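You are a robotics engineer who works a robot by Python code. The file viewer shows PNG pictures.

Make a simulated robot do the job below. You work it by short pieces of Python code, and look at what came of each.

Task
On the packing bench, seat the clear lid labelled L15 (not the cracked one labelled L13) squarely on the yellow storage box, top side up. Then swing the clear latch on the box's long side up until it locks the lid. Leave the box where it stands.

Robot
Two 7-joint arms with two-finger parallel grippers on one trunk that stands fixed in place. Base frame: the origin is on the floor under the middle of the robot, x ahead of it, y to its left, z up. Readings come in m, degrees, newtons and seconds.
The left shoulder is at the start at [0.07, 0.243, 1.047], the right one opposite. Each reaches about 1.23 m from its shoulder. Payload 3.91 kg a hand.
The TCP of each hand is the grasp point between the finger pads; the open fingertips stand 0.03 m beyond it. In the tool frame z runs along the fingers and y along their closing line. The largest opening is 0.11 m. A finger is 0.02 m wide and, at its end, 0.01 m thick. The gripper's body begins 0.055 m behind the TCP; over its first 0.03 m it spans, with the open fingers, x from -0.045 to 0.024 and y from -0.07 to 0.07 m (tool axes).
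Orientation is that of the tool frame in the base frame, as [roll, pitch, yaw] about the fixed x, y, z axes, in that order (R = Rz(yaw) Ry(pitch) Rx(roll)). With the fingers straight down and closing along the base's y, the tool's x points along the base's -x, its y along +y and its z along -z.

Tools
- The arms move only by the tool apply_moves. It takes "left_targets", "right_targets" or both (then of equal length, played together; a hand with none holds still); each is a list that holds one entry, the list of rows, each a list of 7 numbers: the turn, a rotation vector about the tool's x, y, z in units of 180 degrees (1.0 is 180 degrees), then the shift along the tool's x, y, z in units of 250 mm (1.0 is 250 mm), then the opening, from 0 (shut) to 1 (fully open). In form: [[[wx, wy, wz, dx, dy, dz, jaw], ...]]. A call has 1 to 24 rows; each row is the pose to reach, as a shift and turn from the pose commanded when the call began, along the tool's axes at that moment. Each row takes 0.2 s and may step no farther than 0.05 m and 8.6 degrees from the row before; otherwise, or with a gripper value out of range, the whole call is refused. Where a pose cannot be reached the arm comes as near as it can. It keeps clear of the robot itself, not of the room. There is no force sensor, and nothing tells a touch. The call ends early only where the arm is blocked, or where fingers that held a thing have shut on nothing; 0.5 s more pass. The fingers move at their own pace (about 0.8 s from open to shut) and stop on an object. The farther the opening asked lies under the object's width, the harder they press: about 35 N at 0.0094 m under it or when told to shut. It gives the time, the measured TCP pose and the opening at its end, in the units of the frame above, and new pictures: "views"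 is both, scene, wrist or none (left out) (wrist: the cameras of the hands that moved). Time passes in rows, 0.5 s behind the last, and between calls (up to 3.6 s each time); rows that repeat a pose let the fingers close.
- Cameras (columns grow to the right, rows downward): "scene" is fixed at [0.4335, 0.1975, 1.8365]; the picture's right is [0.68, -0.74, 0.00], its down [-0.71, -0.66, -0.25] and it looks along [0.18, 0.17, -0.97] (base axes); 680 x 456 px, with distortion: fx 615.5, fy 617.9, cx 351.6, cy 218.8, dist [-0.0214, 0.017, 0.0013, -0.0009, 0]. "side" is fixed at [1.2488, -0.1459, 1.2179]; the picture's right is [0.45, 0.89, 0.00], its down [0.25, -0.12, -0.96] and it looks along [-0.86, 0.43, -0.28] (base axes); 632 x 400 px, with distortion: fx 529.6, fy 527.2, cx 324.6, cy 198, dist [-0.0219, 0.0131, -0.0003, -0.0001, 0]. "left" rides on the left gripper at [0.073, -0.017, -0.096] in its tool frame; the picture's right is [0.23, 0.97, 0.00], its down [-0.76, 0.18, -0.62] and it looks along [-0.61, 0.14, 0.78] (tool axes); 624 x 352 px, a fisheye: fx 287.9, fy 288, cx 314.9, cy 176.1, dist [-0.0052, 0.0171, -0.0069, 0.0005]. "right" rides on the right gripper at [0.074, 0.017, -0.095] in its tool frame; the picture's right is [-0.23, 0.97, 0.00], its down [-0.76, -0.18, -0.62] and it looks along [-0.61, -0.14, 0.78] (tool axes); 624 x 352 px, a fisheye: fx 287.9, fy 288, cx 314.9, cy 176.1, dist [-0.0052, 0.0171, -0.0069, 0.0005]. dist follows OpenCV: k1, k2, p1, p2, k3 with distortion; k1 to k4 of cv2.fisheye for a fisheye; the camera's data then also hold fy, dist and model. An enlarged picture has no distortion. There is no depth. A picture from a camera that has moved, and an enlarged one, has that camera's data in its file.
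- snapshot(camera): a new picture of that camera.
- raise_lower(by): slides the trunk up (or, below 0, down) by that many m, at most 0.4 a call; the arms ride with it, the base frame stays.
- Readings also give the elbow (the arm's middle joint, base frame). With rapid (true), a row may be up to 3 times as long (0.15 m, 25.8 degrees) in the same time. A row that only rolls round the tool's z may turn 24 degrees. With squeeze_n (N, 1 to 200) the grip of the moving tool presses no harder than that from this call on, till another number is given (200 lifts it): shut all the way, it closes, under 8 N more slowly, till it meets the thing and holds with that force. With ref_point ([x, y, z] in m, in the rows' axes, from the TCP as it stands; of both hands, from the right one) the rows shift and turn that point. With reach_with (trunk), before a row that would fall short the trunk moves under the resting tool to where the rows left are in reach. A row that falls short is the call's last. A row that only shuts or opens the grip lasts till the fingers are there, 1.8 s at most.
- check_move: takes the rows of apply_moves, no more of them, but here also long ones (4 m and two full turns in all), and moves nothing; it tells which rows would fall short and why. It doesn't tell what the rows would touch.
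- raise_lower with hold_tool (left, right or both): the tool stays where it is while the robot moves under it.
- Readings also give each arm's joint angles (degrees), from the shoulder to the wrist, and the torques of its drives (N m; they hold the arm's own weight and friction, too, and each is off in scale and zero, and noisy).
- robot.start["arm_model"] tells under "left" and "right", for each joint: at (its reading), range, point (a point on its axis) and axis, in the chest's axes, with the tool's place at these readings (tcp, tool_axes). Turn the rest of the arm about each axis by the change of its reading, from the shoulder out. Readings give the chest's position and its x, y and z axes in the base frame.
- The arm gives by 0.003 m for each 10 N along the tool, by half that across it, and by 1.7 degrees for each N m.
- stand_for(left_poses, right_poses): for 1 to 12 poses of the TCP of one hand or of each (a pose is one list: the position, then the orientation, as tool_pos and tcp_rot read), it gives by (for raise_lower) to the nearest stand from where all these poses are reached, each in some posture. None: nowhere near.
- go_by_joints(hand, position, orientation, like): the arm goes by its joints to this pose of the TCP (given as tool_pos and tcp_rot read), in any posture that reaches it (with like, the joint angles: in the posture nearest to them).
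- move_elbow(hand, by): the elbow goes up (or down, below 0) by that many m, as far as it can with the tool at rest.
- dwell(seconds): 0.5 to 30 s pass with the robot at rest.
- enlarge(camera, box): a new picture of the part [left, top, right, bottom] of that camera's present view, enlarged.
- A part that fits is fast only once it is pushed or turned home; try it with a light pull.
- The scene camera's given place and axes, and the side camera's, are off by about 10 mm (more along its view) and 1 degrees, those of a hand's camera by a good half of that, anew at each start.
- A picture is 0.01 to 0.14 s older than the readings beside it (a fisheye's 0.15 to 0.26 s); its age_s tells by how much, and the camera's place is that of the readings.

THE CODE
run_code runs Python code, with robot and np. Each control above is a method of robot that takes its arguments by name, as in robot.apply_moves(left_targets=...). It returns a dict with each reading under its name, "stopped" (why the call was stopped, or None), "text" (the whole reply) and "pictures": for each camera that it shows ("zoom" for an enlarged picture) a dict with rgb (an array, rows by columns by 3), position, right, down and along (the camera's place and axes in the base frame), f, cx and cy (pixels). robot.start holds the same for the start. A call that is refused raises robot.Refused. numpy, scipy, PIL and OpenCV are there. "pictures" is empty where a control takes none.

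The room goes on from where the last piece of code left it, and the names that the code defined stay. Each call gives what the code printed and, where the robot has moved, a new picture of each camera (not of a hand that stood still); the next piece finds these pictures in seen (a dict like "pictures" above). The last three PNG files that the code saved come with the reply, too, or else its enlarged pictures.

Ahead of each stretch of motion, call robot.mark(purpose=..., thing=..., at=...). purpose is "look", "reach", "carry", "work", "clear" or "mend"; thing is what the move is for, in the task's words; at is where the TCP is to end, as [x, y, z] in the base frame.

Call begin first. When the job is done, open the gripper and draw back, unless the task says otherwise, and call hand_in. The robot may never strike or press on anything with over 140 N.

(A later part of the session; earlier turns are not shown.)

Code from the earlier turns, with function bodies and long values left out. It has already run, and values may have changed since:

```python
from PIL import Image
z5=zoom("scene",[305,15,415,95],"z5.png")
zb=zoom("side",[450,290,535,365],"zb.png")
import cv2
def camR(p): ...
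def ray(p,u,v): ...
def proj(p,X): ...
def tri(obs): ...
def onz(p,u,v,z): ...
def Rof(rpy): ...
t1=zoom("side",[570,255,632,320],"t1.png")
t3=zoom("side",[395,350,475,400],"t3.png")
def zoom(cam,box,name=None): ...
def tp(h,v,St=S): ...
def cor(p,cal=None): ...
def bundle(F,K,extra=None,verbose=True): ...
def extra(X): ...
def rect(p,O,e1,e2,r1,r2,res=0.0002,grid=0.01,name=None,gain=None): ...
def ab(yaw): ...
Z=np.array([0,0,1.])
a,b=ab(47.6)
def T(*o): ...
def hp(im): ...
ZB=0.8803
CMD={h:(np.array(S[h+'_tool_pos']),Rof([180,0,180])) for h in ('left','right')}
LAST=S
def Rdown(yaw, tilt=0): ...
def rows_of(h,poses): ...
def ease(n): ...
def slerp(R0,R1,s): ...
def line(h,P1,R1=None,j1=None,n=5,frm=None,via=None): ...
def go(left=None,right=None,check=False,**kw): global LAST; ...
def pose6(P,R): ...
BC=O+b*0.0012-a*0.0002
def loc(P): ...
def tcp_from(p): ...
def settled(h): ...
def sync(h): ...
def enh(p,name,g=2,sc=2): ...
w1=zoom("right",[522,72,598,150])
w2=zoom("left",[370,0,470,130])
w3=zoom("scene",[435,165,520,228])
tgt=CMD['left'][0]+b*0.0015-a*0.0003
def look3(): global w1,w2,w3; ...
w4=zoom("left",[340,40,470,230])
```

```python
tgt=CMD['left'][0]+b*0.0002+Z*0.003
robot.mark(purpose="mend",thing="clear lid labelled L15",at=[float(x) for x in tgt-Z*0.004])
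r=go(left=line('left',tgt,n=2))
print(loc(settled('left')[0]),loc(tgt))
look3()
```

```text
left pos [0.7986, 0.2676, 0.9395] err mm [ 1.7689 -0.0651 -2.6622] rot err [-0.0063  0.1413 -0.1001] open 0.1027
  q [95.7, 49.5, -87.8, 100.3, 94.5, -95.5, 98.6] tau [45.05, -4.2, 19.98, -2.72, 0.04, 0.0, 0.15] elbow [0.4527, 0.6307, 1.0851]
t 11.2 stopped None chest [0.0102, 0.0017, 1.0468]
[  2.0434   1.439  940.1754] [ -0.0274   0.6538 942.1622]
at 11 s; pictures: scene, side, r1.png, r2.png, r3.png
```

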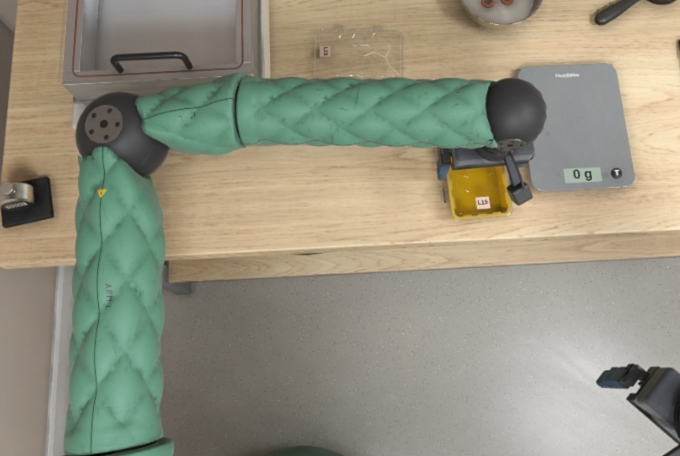

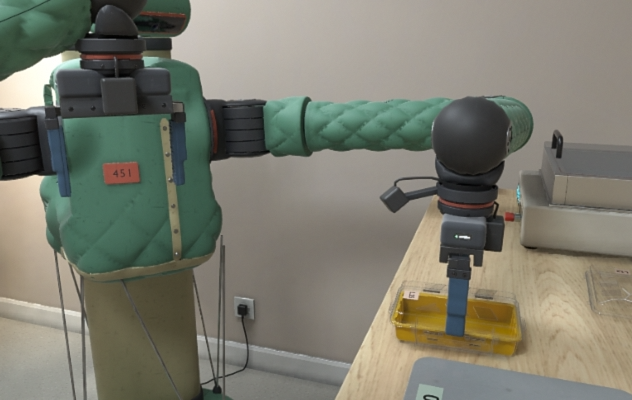

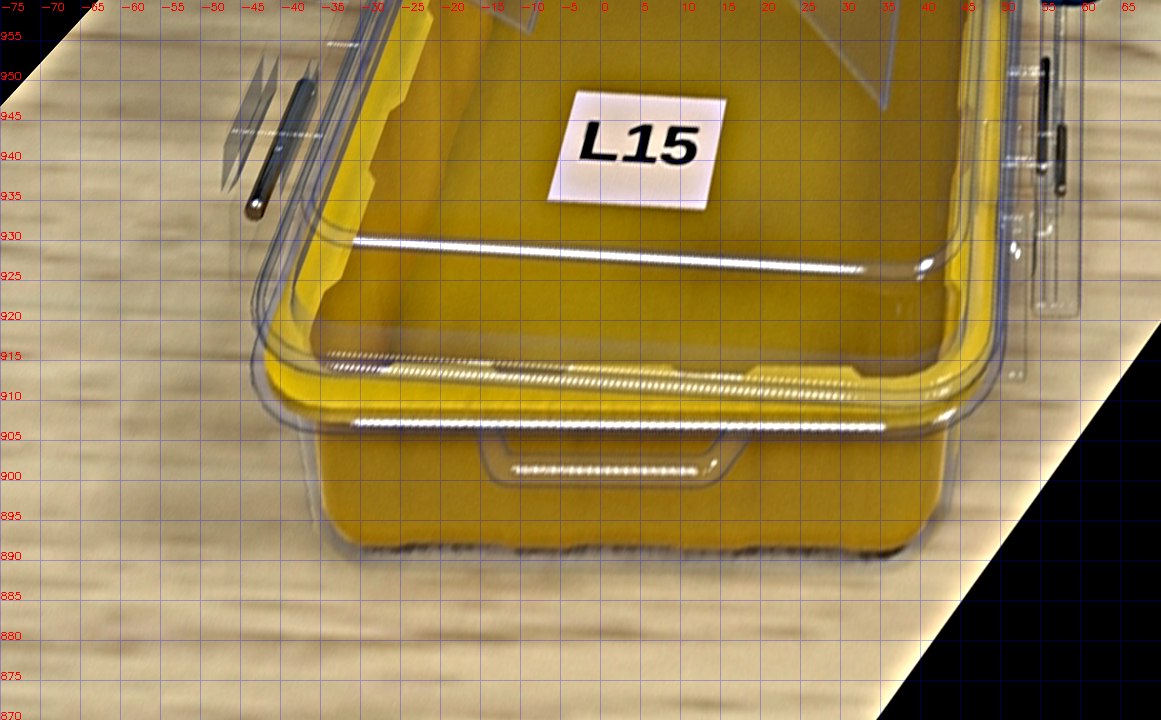

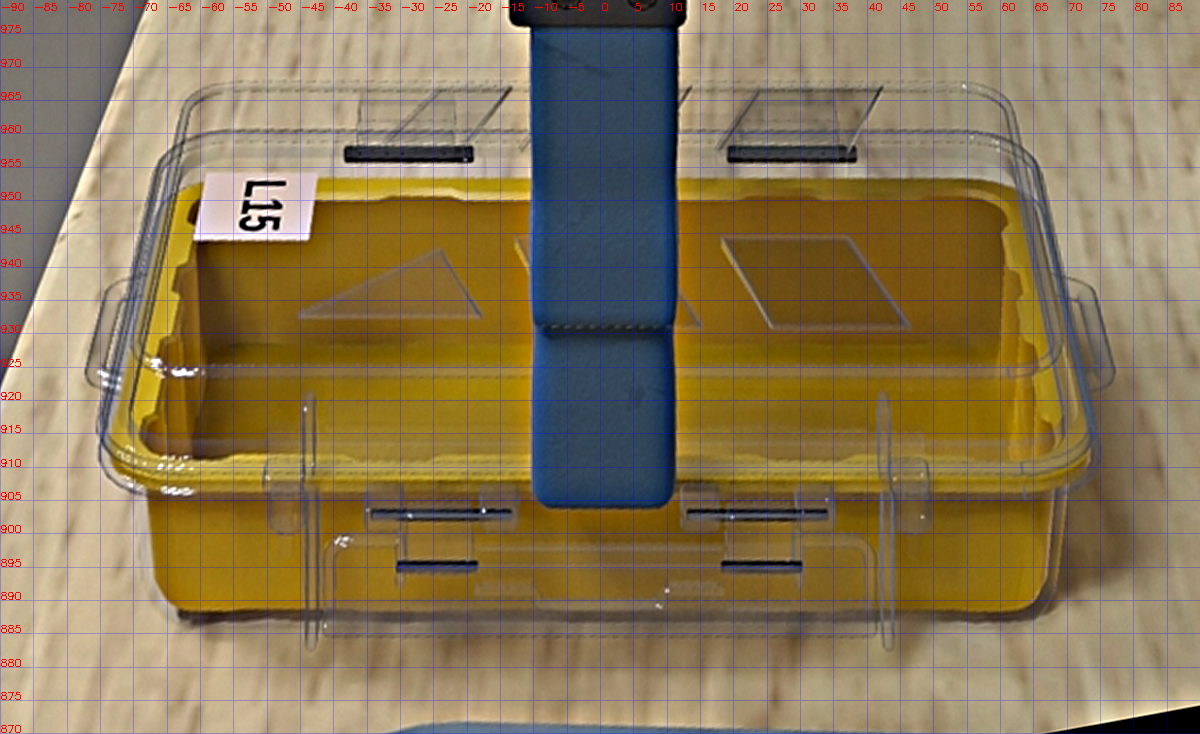

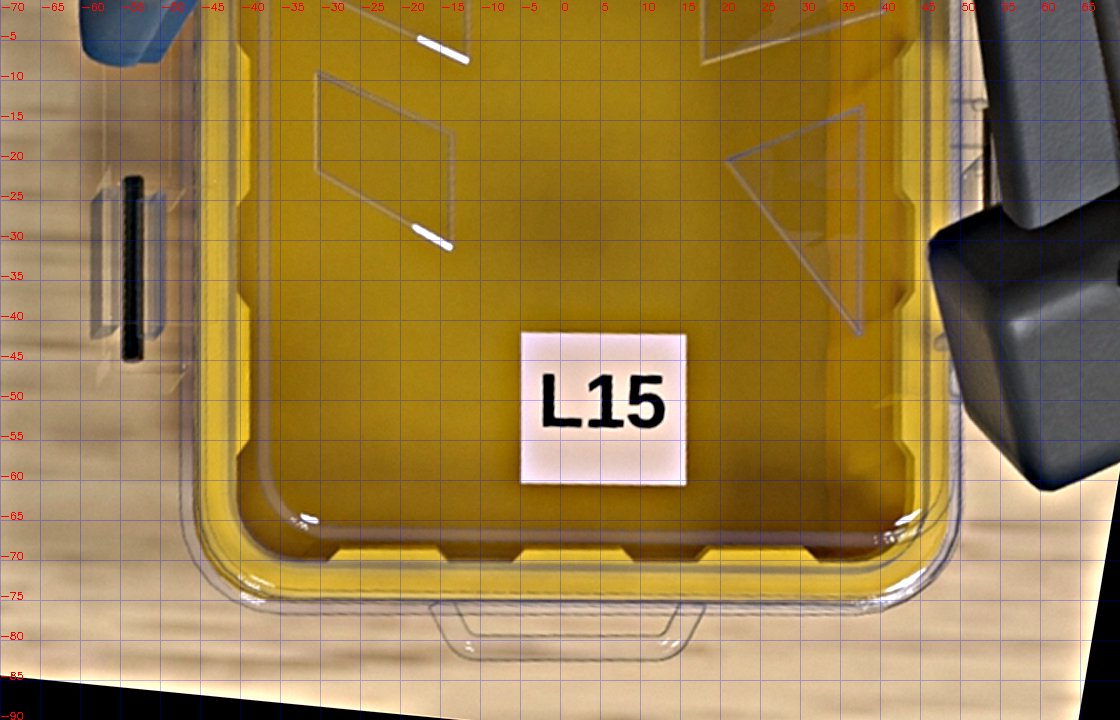

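```python
robot.mark(purpose="clear",thing="clear lid labelled L15",at=[float(x) for x in CMD['left'][0]])
r=go(left=[(CMD['left'][0],CMD['left'][1],1.0)])
print(loc(settled('left')[0]))
look3()
```

```text
left pos [0.7984, 0.2683, 0.9405] err mm [ 1.5689  0.6349 -1.6622] rot err [-0.0801  0.2088 -0.1002] open 0.1103
  q [95.7, 49.5, -87.8, 100.3, 94.5, -95.5, 98.6] tau [45.39, -5.04, 20.43, -3.34, 0.18, 0.18, 0.14] elbow [0.4485, 0.6268, 1.0874]
t 11.9 stopped None chest [0.0102, 0.0017, 1.0469]
[  1.3034   1.9879 941.6783]
at 12 s; pictures: scene, left, side, r1.png, r2.png, r3.png
```

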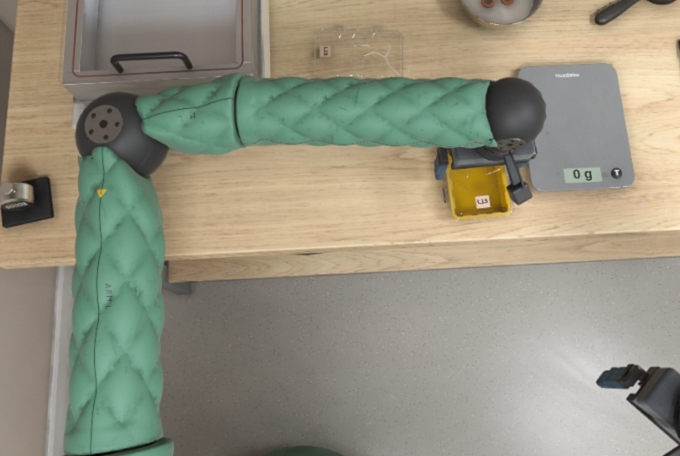

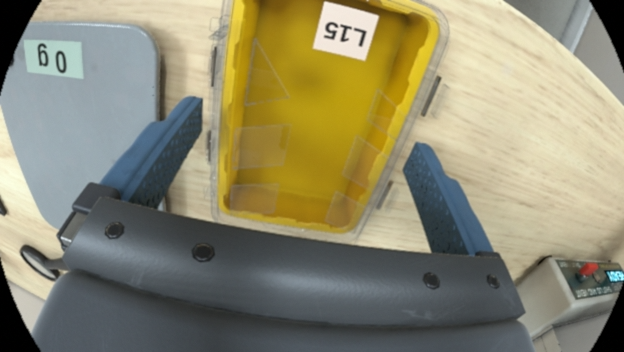

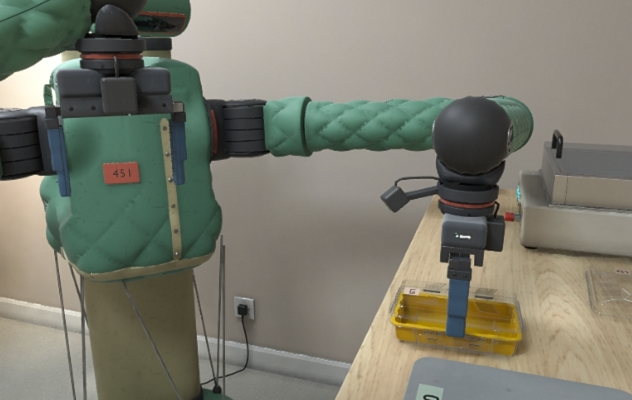

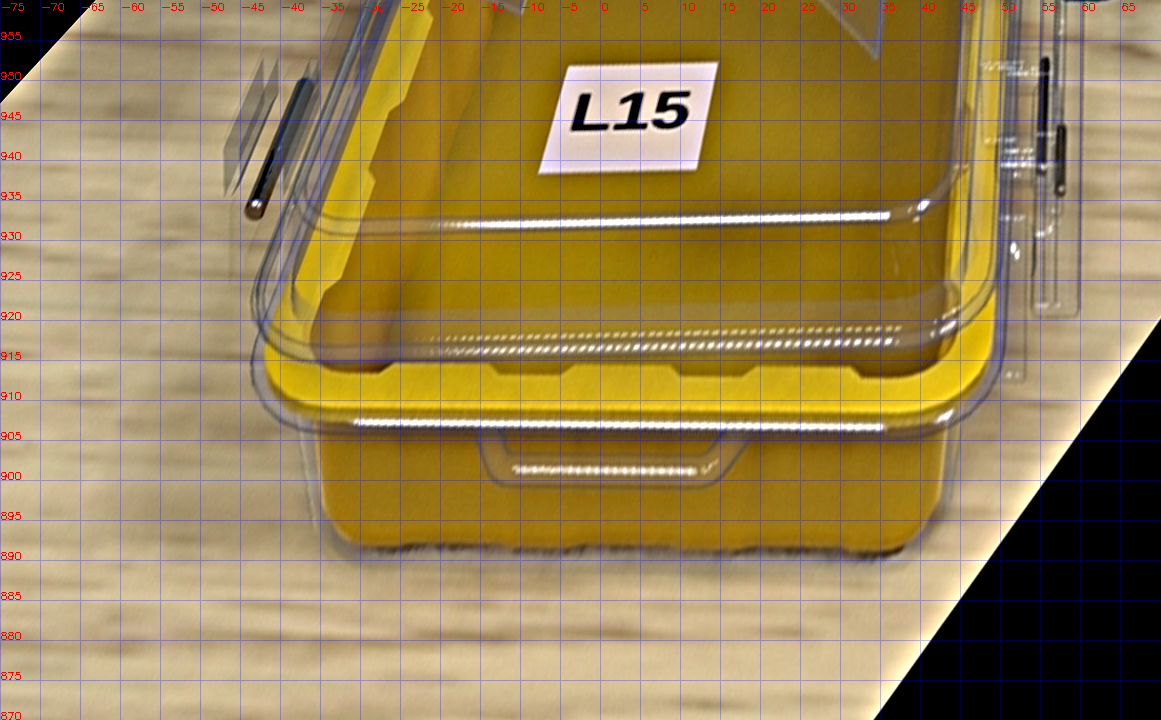

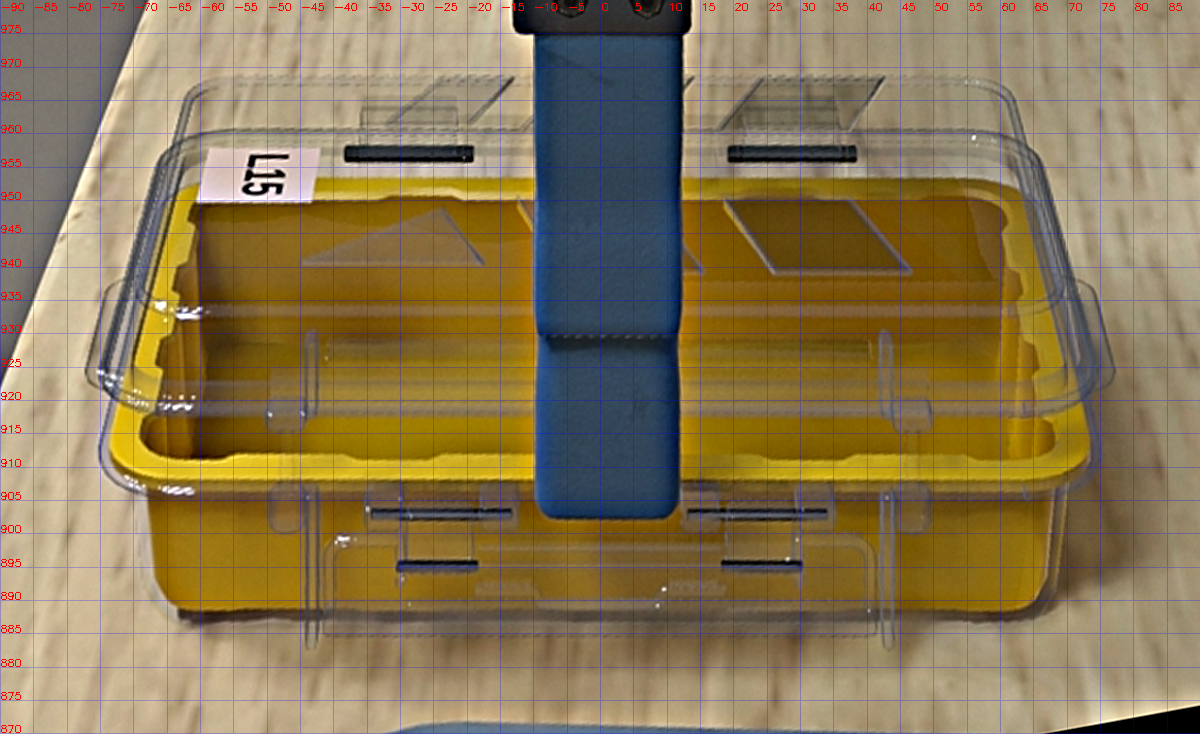

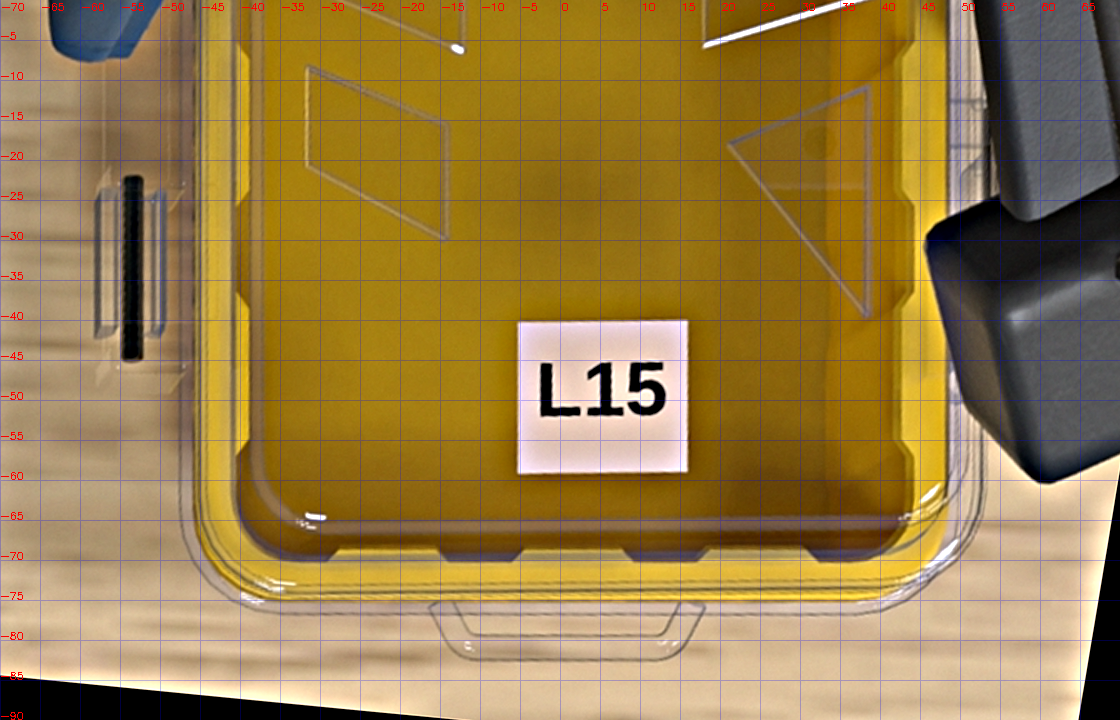

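```python
w4=zoom("side",[392,298,452,348]);enh(w4,'r1.png',3,2)
w5=zoom("side",[468,305,528,360]);enh(w5,'r2.png',3,2)
enh(zb,'r3.png',3,2)
```

```text
at 12 s; pictures: r1.png, r2.png, r3.png
```

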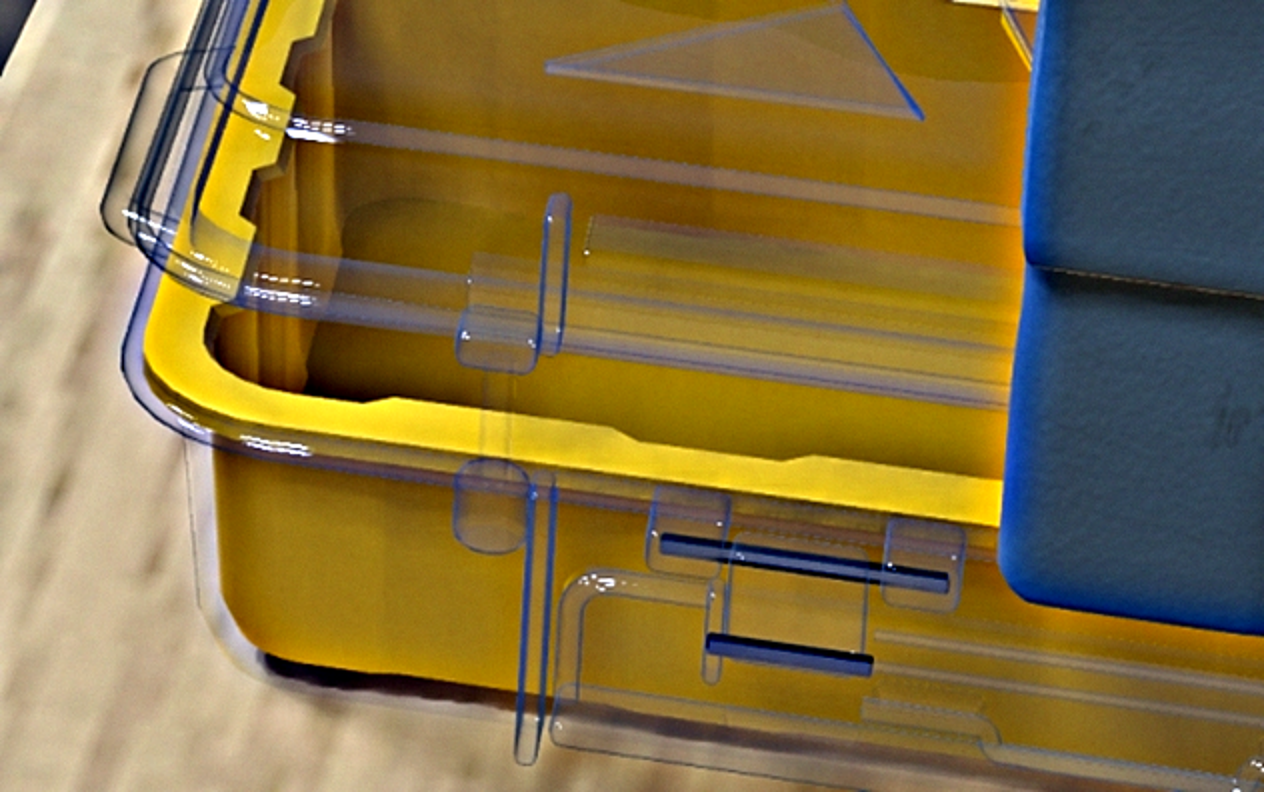

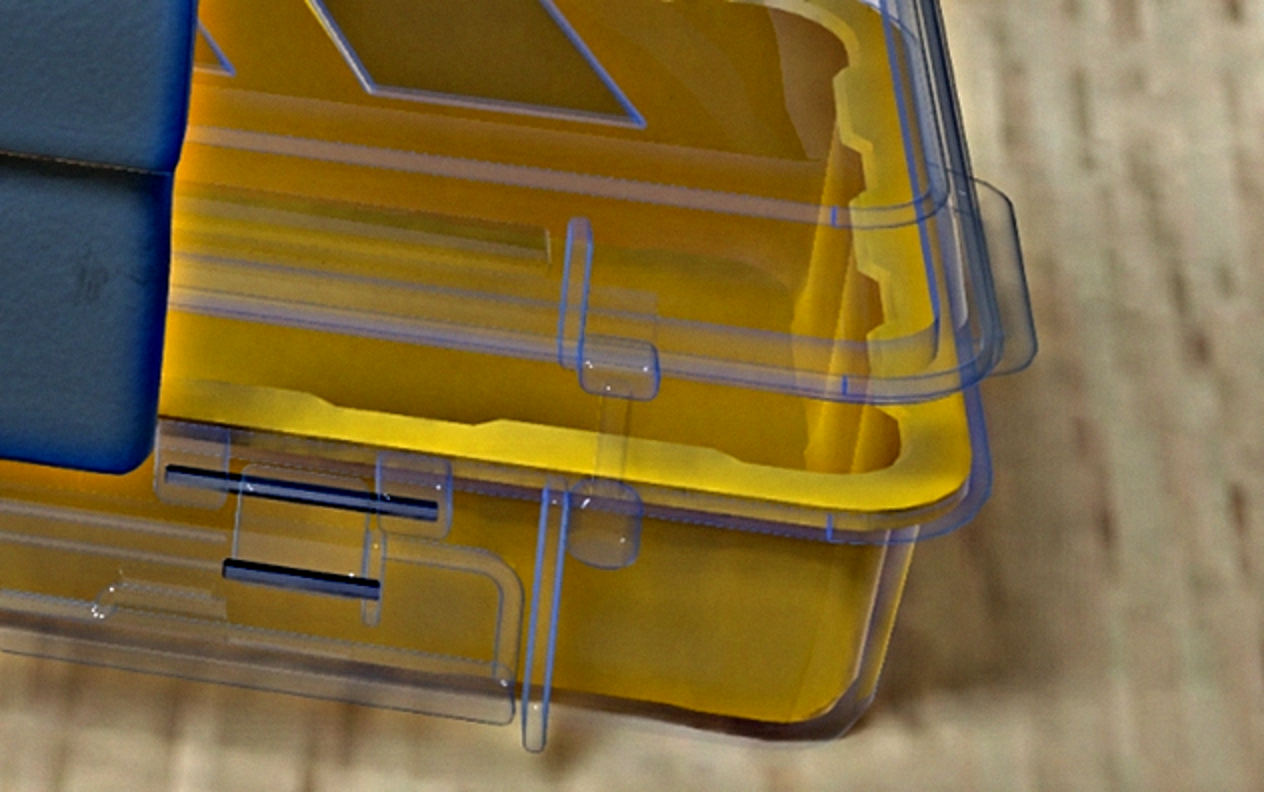

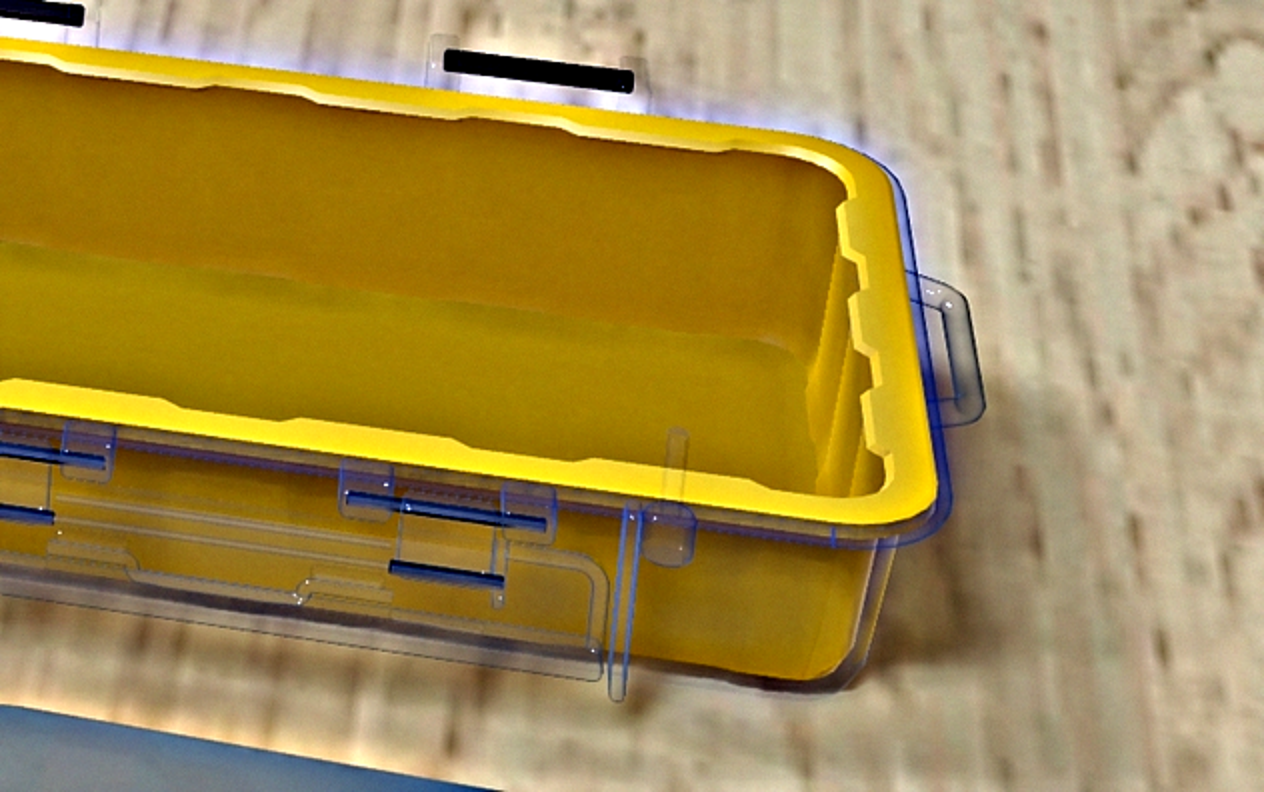

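```python
BC0=BC.copy();BC=BC0+b*0.0015-a*0.0003
def W(aa,bb,zz): return BC+a*aa/1000+b*bb/1000+Z*zz/1000
def at_ref(Pref,R,ref): return Pref-R@np.array(ref)
CMD['left']=(BC0+a*0.001+b*0.0012+Z*0.9412,CMD['left'][1])
tip=[0,0,0.03];cornerL=[0,0.010,0.03]
keys=[(1,-0.3,925,0,1),(2,-0.3,945,0,1),(5,-2,958,-5,0),(9,-5,964,-13,0),(13,-8,964,-21,0),(16,-10,961,-29,0),(17,-12,956,-36,0),(17,-12.3,949,-40,0)]
path=[(at_ref(W(x,y,z),Rdown(47.6,t),tip),Rdown(47.6,t),j) for x,y,z,t,j in keys]
RL=Rdown(47.6,-40)
for bb,zz in ((-20,935),(-20,929),(-19.7,924),(-19,920),(-18.5,917)):
    path.append((at_ref(W(17,bb,zz),RL,cornerL),RL,0))
go(left=path,check=True)
robot.mark(purpose="work",thing="clear lid labelled L15",at=[float(x) for x in path[-1][0]])
r=go(left=path,squeeze_n=30)
P,R=settled('left');print(loc(P+R@cornerL))
look3()
```

```text
every row is in reach
left pos [0.7864, 0.3003, 0.9512] err mm [-0.0907  0.541   4.7908] rot err [-0.4781 -0.3761  0.1005] open 0.0002
  q [85.0, 65.8, -77.9, 113.4, 86.8, -57.0, 95.9] tau [28.54, -1.31, 12.41, -1.94, -0.18, -0.37, 0.3] elbow [0.3252, 0.7198, 1.0328]
t 15.2 stopped None chest [0.0089, 0.002, 1.0491]
[ 17.3424 -18.7555 922.1111]
at 15 s; pictures: scene, left, side, r1.png, r2.png, r3.png
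```

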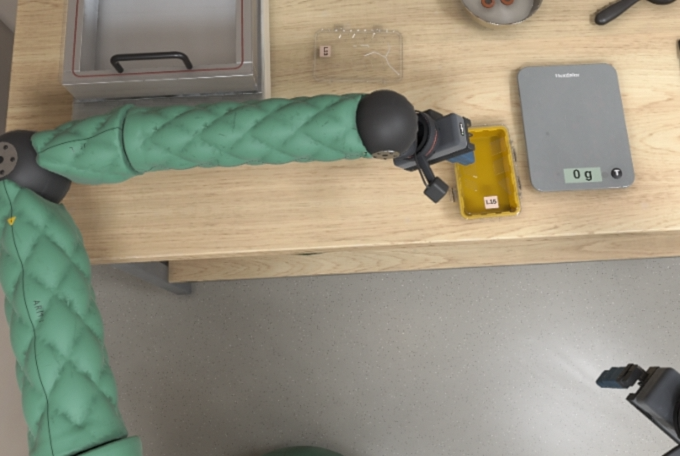

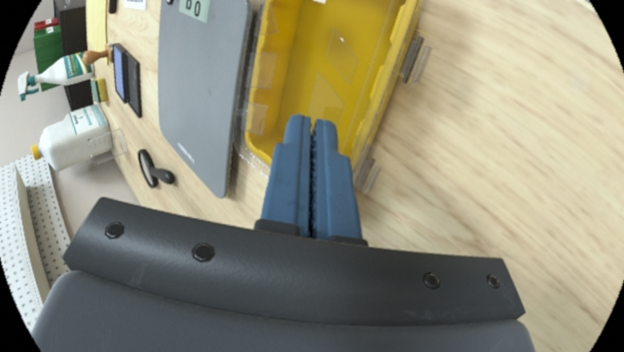

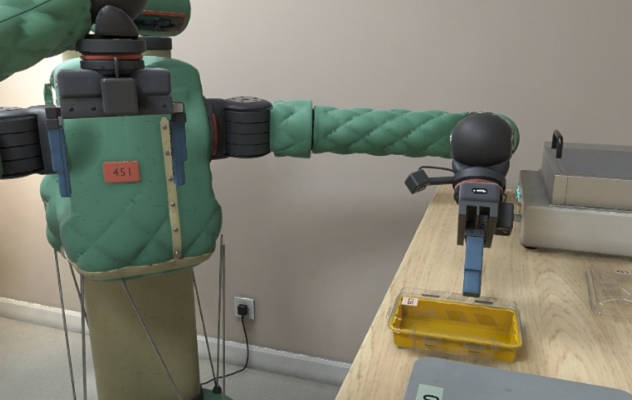

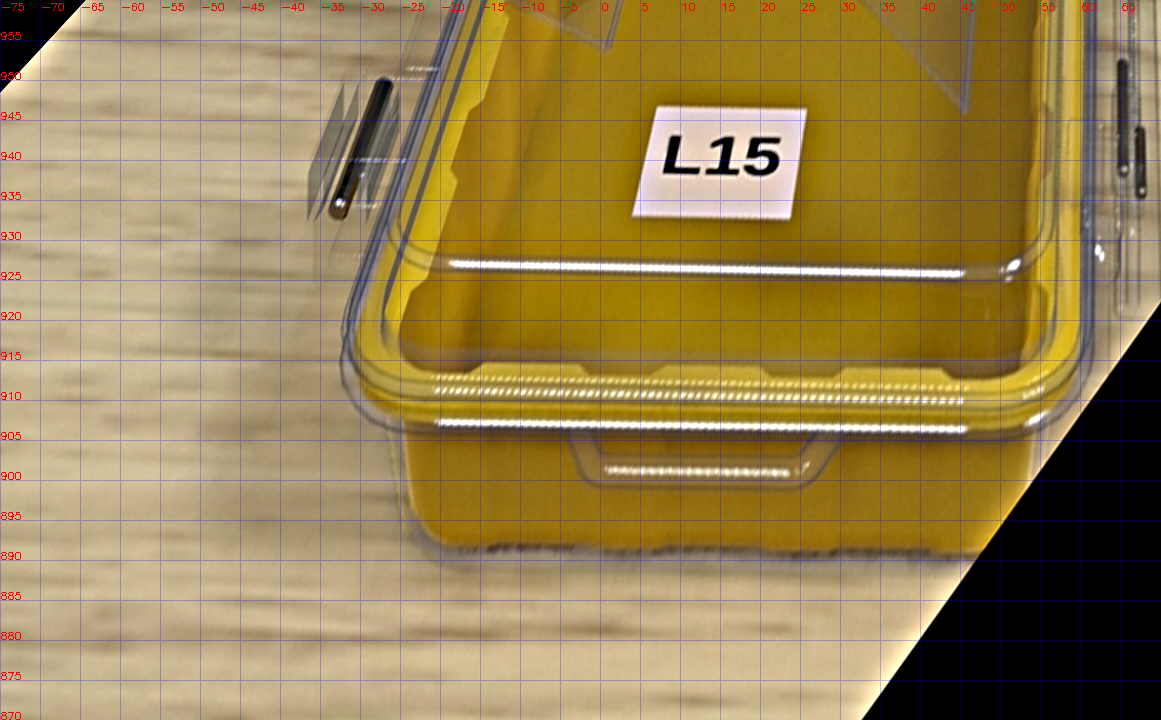

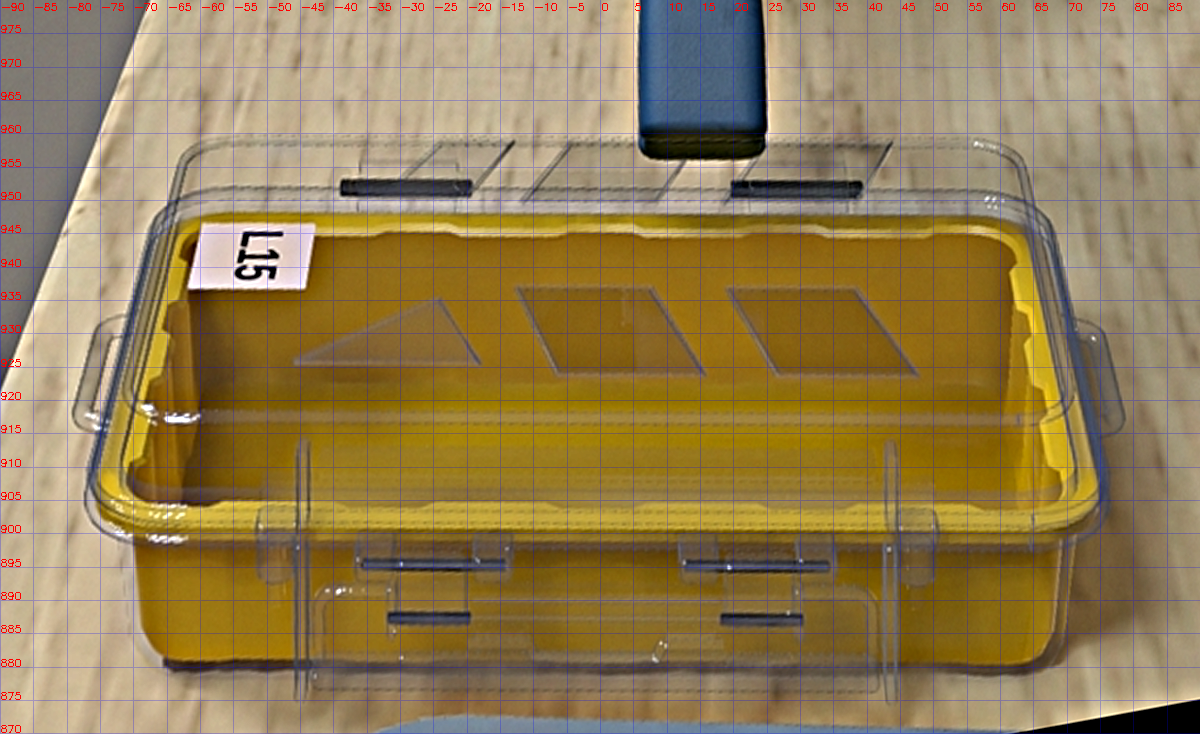

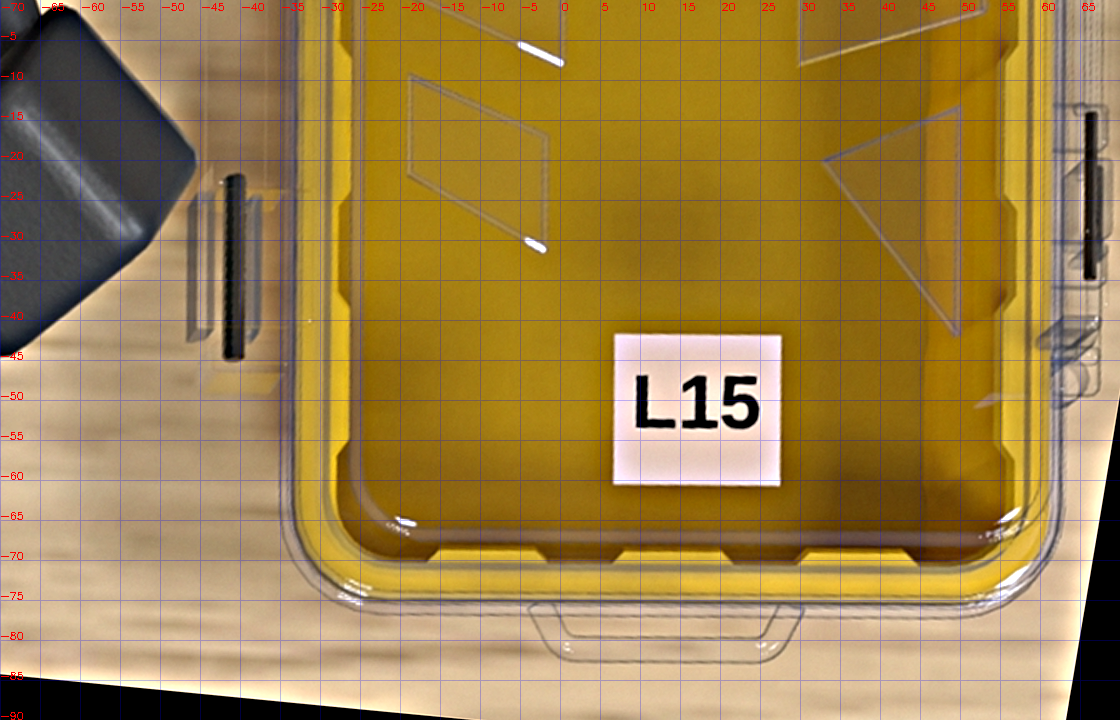

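```python
BC=BC0-b*0.0003   # frame of the box's original place
pl=dict(seen['left'],cam='left')
for n,uv in (('spray',(95,65)),('jug',(108,135)),('pad',(130,80)),('stamp',(108,55))): print(n,loc(onz(cor(pl),*uv,ZB)))
w3=zoom("scene",[430,115,560,230])
rect(w3,BC+Z*0.908,b,a,(-0.06,0.12),(-0.095,0.09),res=0.0002,name='r1.png',gain=1.5)
rect(w3,BC+Z*0.897,b,a,(0.04,0.12),(-0.07,0.06),res=0.00015,grid=0.005,name='r2.png',gain=1.5)
rect(t3,BC+Z*0.8985,b,a,(0.04,0.12),(-0.07,0.06),res=0.00015,grid=0.005,name='r3.png',gain=1.5)
from scipy.spatial import cKDTree
def boxpts(x,y,z,s=0.003):
    g=[np.linspace(l,h,max(2,int((h-l)/s)+1)) for l,h in (x,y,z)]
    G=np.stack(np.meshgrid(*g,indexing='ij'),-1);m=np.ones(G.shape[:3],bool);m[1:-1,1:-1,1:-1]=False;return G[m]
def handpts(h,P,R,j):
    w=j*0.055;s=-1 if h=='left' else 1;L=[]
    for sg in (-1,1):
        L.append(boxpts((-.01,.01),sorted((sg*w,sg*(w+.01))),(0.008,.03)))
        L.append(boxpts((-.013,.013),sorted((sg*w,sg*(w+.015))),(-.075,.009)))
    L.append(boxpts((-.024,.024),(-.062,.062),(-.11,-.055)));L.append(boxpts((-.045,0),(-.02,.02),(-.1,-.055)))
    L.append(boxpts((.055,.1),(s*.017-.02,s*.017+.02),(-.125,-.085)))
    return P+np.vstack(L)@R.T
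def gap(l,r_): return cKDTree(handpts('left',*l)).query(handpts('right',*r_))[0].min()*1000
def Epose(aa,bb,zz,phi,w):
    R=Rdown(47.6,phi);return (at_ref(W(aa,bb,zz),R,[0,-w/2000,0.03]),R,w/110)
Lpress=(settled('left')[0],RL,0);Lup=(Lpress[0]+Z*0.012-b*0.015,RL,0)
print('push',gap(Lup,Epose(-6,50,906,38,50)))
for e in ((-28,55,887,38,70),(-28,64,906,38,70),(-28,53,919,38,70),(-28,53,919,38,40)): print(e,gap(Lpress,Epose(*e)))
```

```text
spray [256.9049 928.0996 880.3   ]
jug [495.3282 859.0958 880.3   ]
pad [163.1198 472.2334 880.3   ]
stamp [162.5003 681.6341 880.3   ]
push 20.317489673853682
(-28, 55, 887, 38, 70) 22.89138923675729
(-28, 64, 906, 38, 70) 25.4094086927491
(-28, 53, 919, 38, 70) 24.328249800922723
(-28, 53, 919, 38, 40) 33.063152453228085
at 15 s; pictures: r1.png, r2.png, r3.png
```

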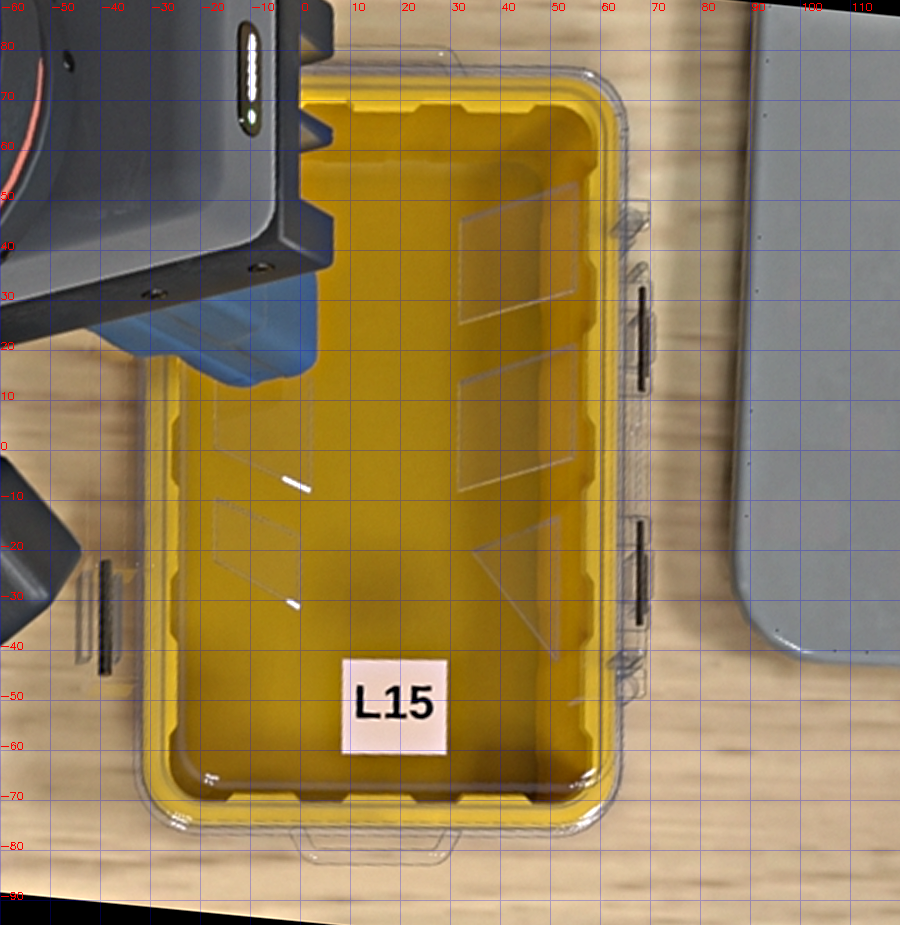

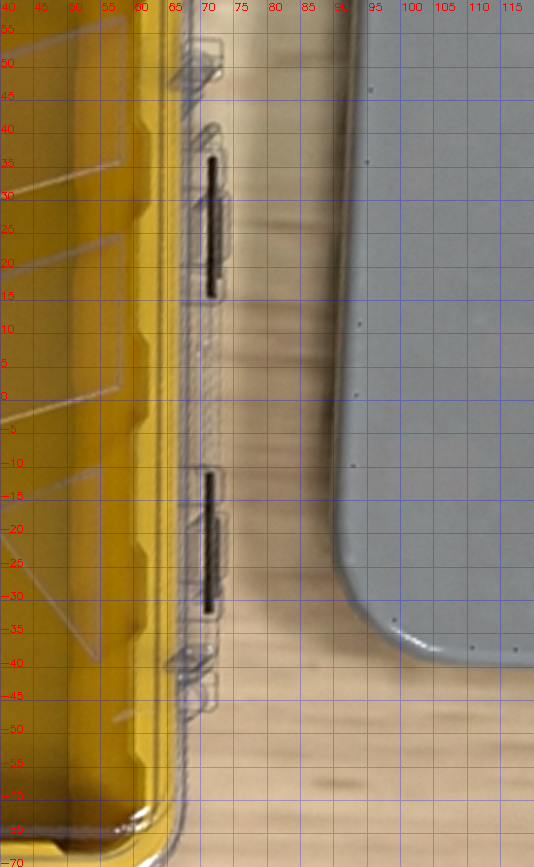

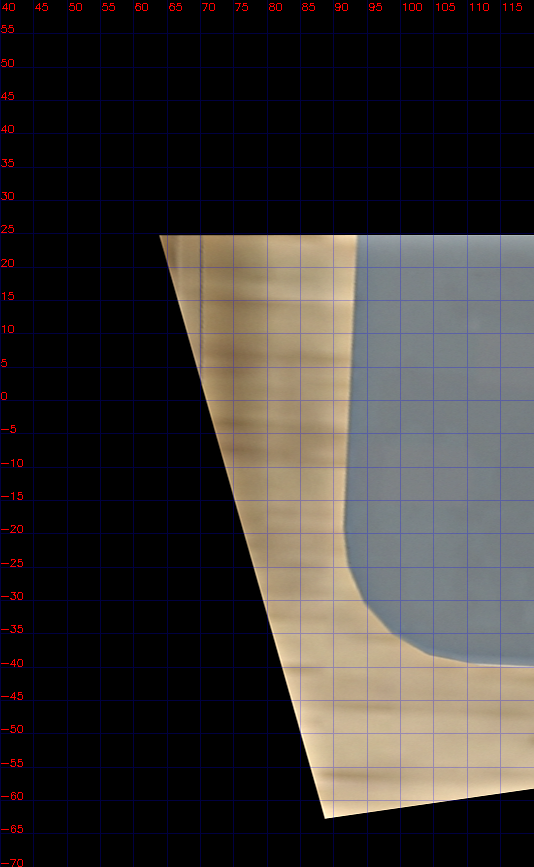

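```python
sync('right')
Pt,Rt,jt=Epose(-6,82,914,38,50)
n=16
pr=line('right',Pt,Rt,jt,n=n,via=[Pt+Z*0.10+b*0.03-a*0.04])
P0=CMD['left'][0]
plft=[(P0,RL,0)]*(n-6)+[(P0+Z*dz/1000-b*db/1000,RL,0) for dz,db in ((3,0.5),(7,1.2),(12,2),(16,7),(18,13),(18,15))]
print([round(gap(l,q)) for l,q in zip(plft,pr)])
print([round(float(np.linalg.norm(p[0]-q[0])),3) for p,q in zip(pr[:-1],pr[1:])])
c=go(left=plft,right=pr,check=True)
if 'every row is in reach' in c['text']:
    robot.mark(purpose="reach",thing="clear latch",at=[float(x) for x in Pt])
    r=go(left=plft,right=pr)
    def Enow():
        P,R=settled('right');return loc(P+R@[0,-LAST['right_opening']/2,0.03])
    print(Enow())
    w1=zoom("right",[220,20,480,230]);enh(w1,'r1.png',2,1.6)
    w2=zoom("side",[380,260,540,380]);enh(w2,'r2.png',2,1.8)
```

```text
[250, 227, 202, 176, 152, 132, 116, 106, 89, 78, 73, 66, 57, 52, 52, 51]
[0.029, 0.033, 0.036, 0.036, 0.036, 0.035, 0.032, 0.029, 0.026, 0.023, 0.019, 0.016, 0.014, 0.011, 0.008]
every row is in reach
left pos [0.7758, 0.3083, 0.9645] err mm [ 0.3861 -1.5736  0.0908] rot err [-0.2087 -0.0803  0.0002] open 0.0002
  q [87.0, 67.1, -78.3, 114.5, 88.3, -58.4, 95.9] tau [35.25, -1.12, 19.53, -2.17, -0.05, 0.74, 0.31] elbow [0.3148, 0.7254, 1.0406]
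right pos [0.8516, 0.206, 0.955] err mm [-0.1442 -3.4346  1.9681] rot err [-0.0064  0.1413 -0.0001] open 0.049
  q [83.4, 4.2, -68.8, 61.2, -68.3, 97.5, -166.5] tau [68.1, -2.96, 20.23, 3.31, 0.46, -0.37, 0.22] elbow [0.6121, -0.2432, 0.9951]
t 19.7 stopped None chest [0.0108, 0.0038, 1.0456]
[ -8.8911  83.539  917.723 ]
at 20 s; pictures: scene, right, left, side, r1.png, r2.png
```

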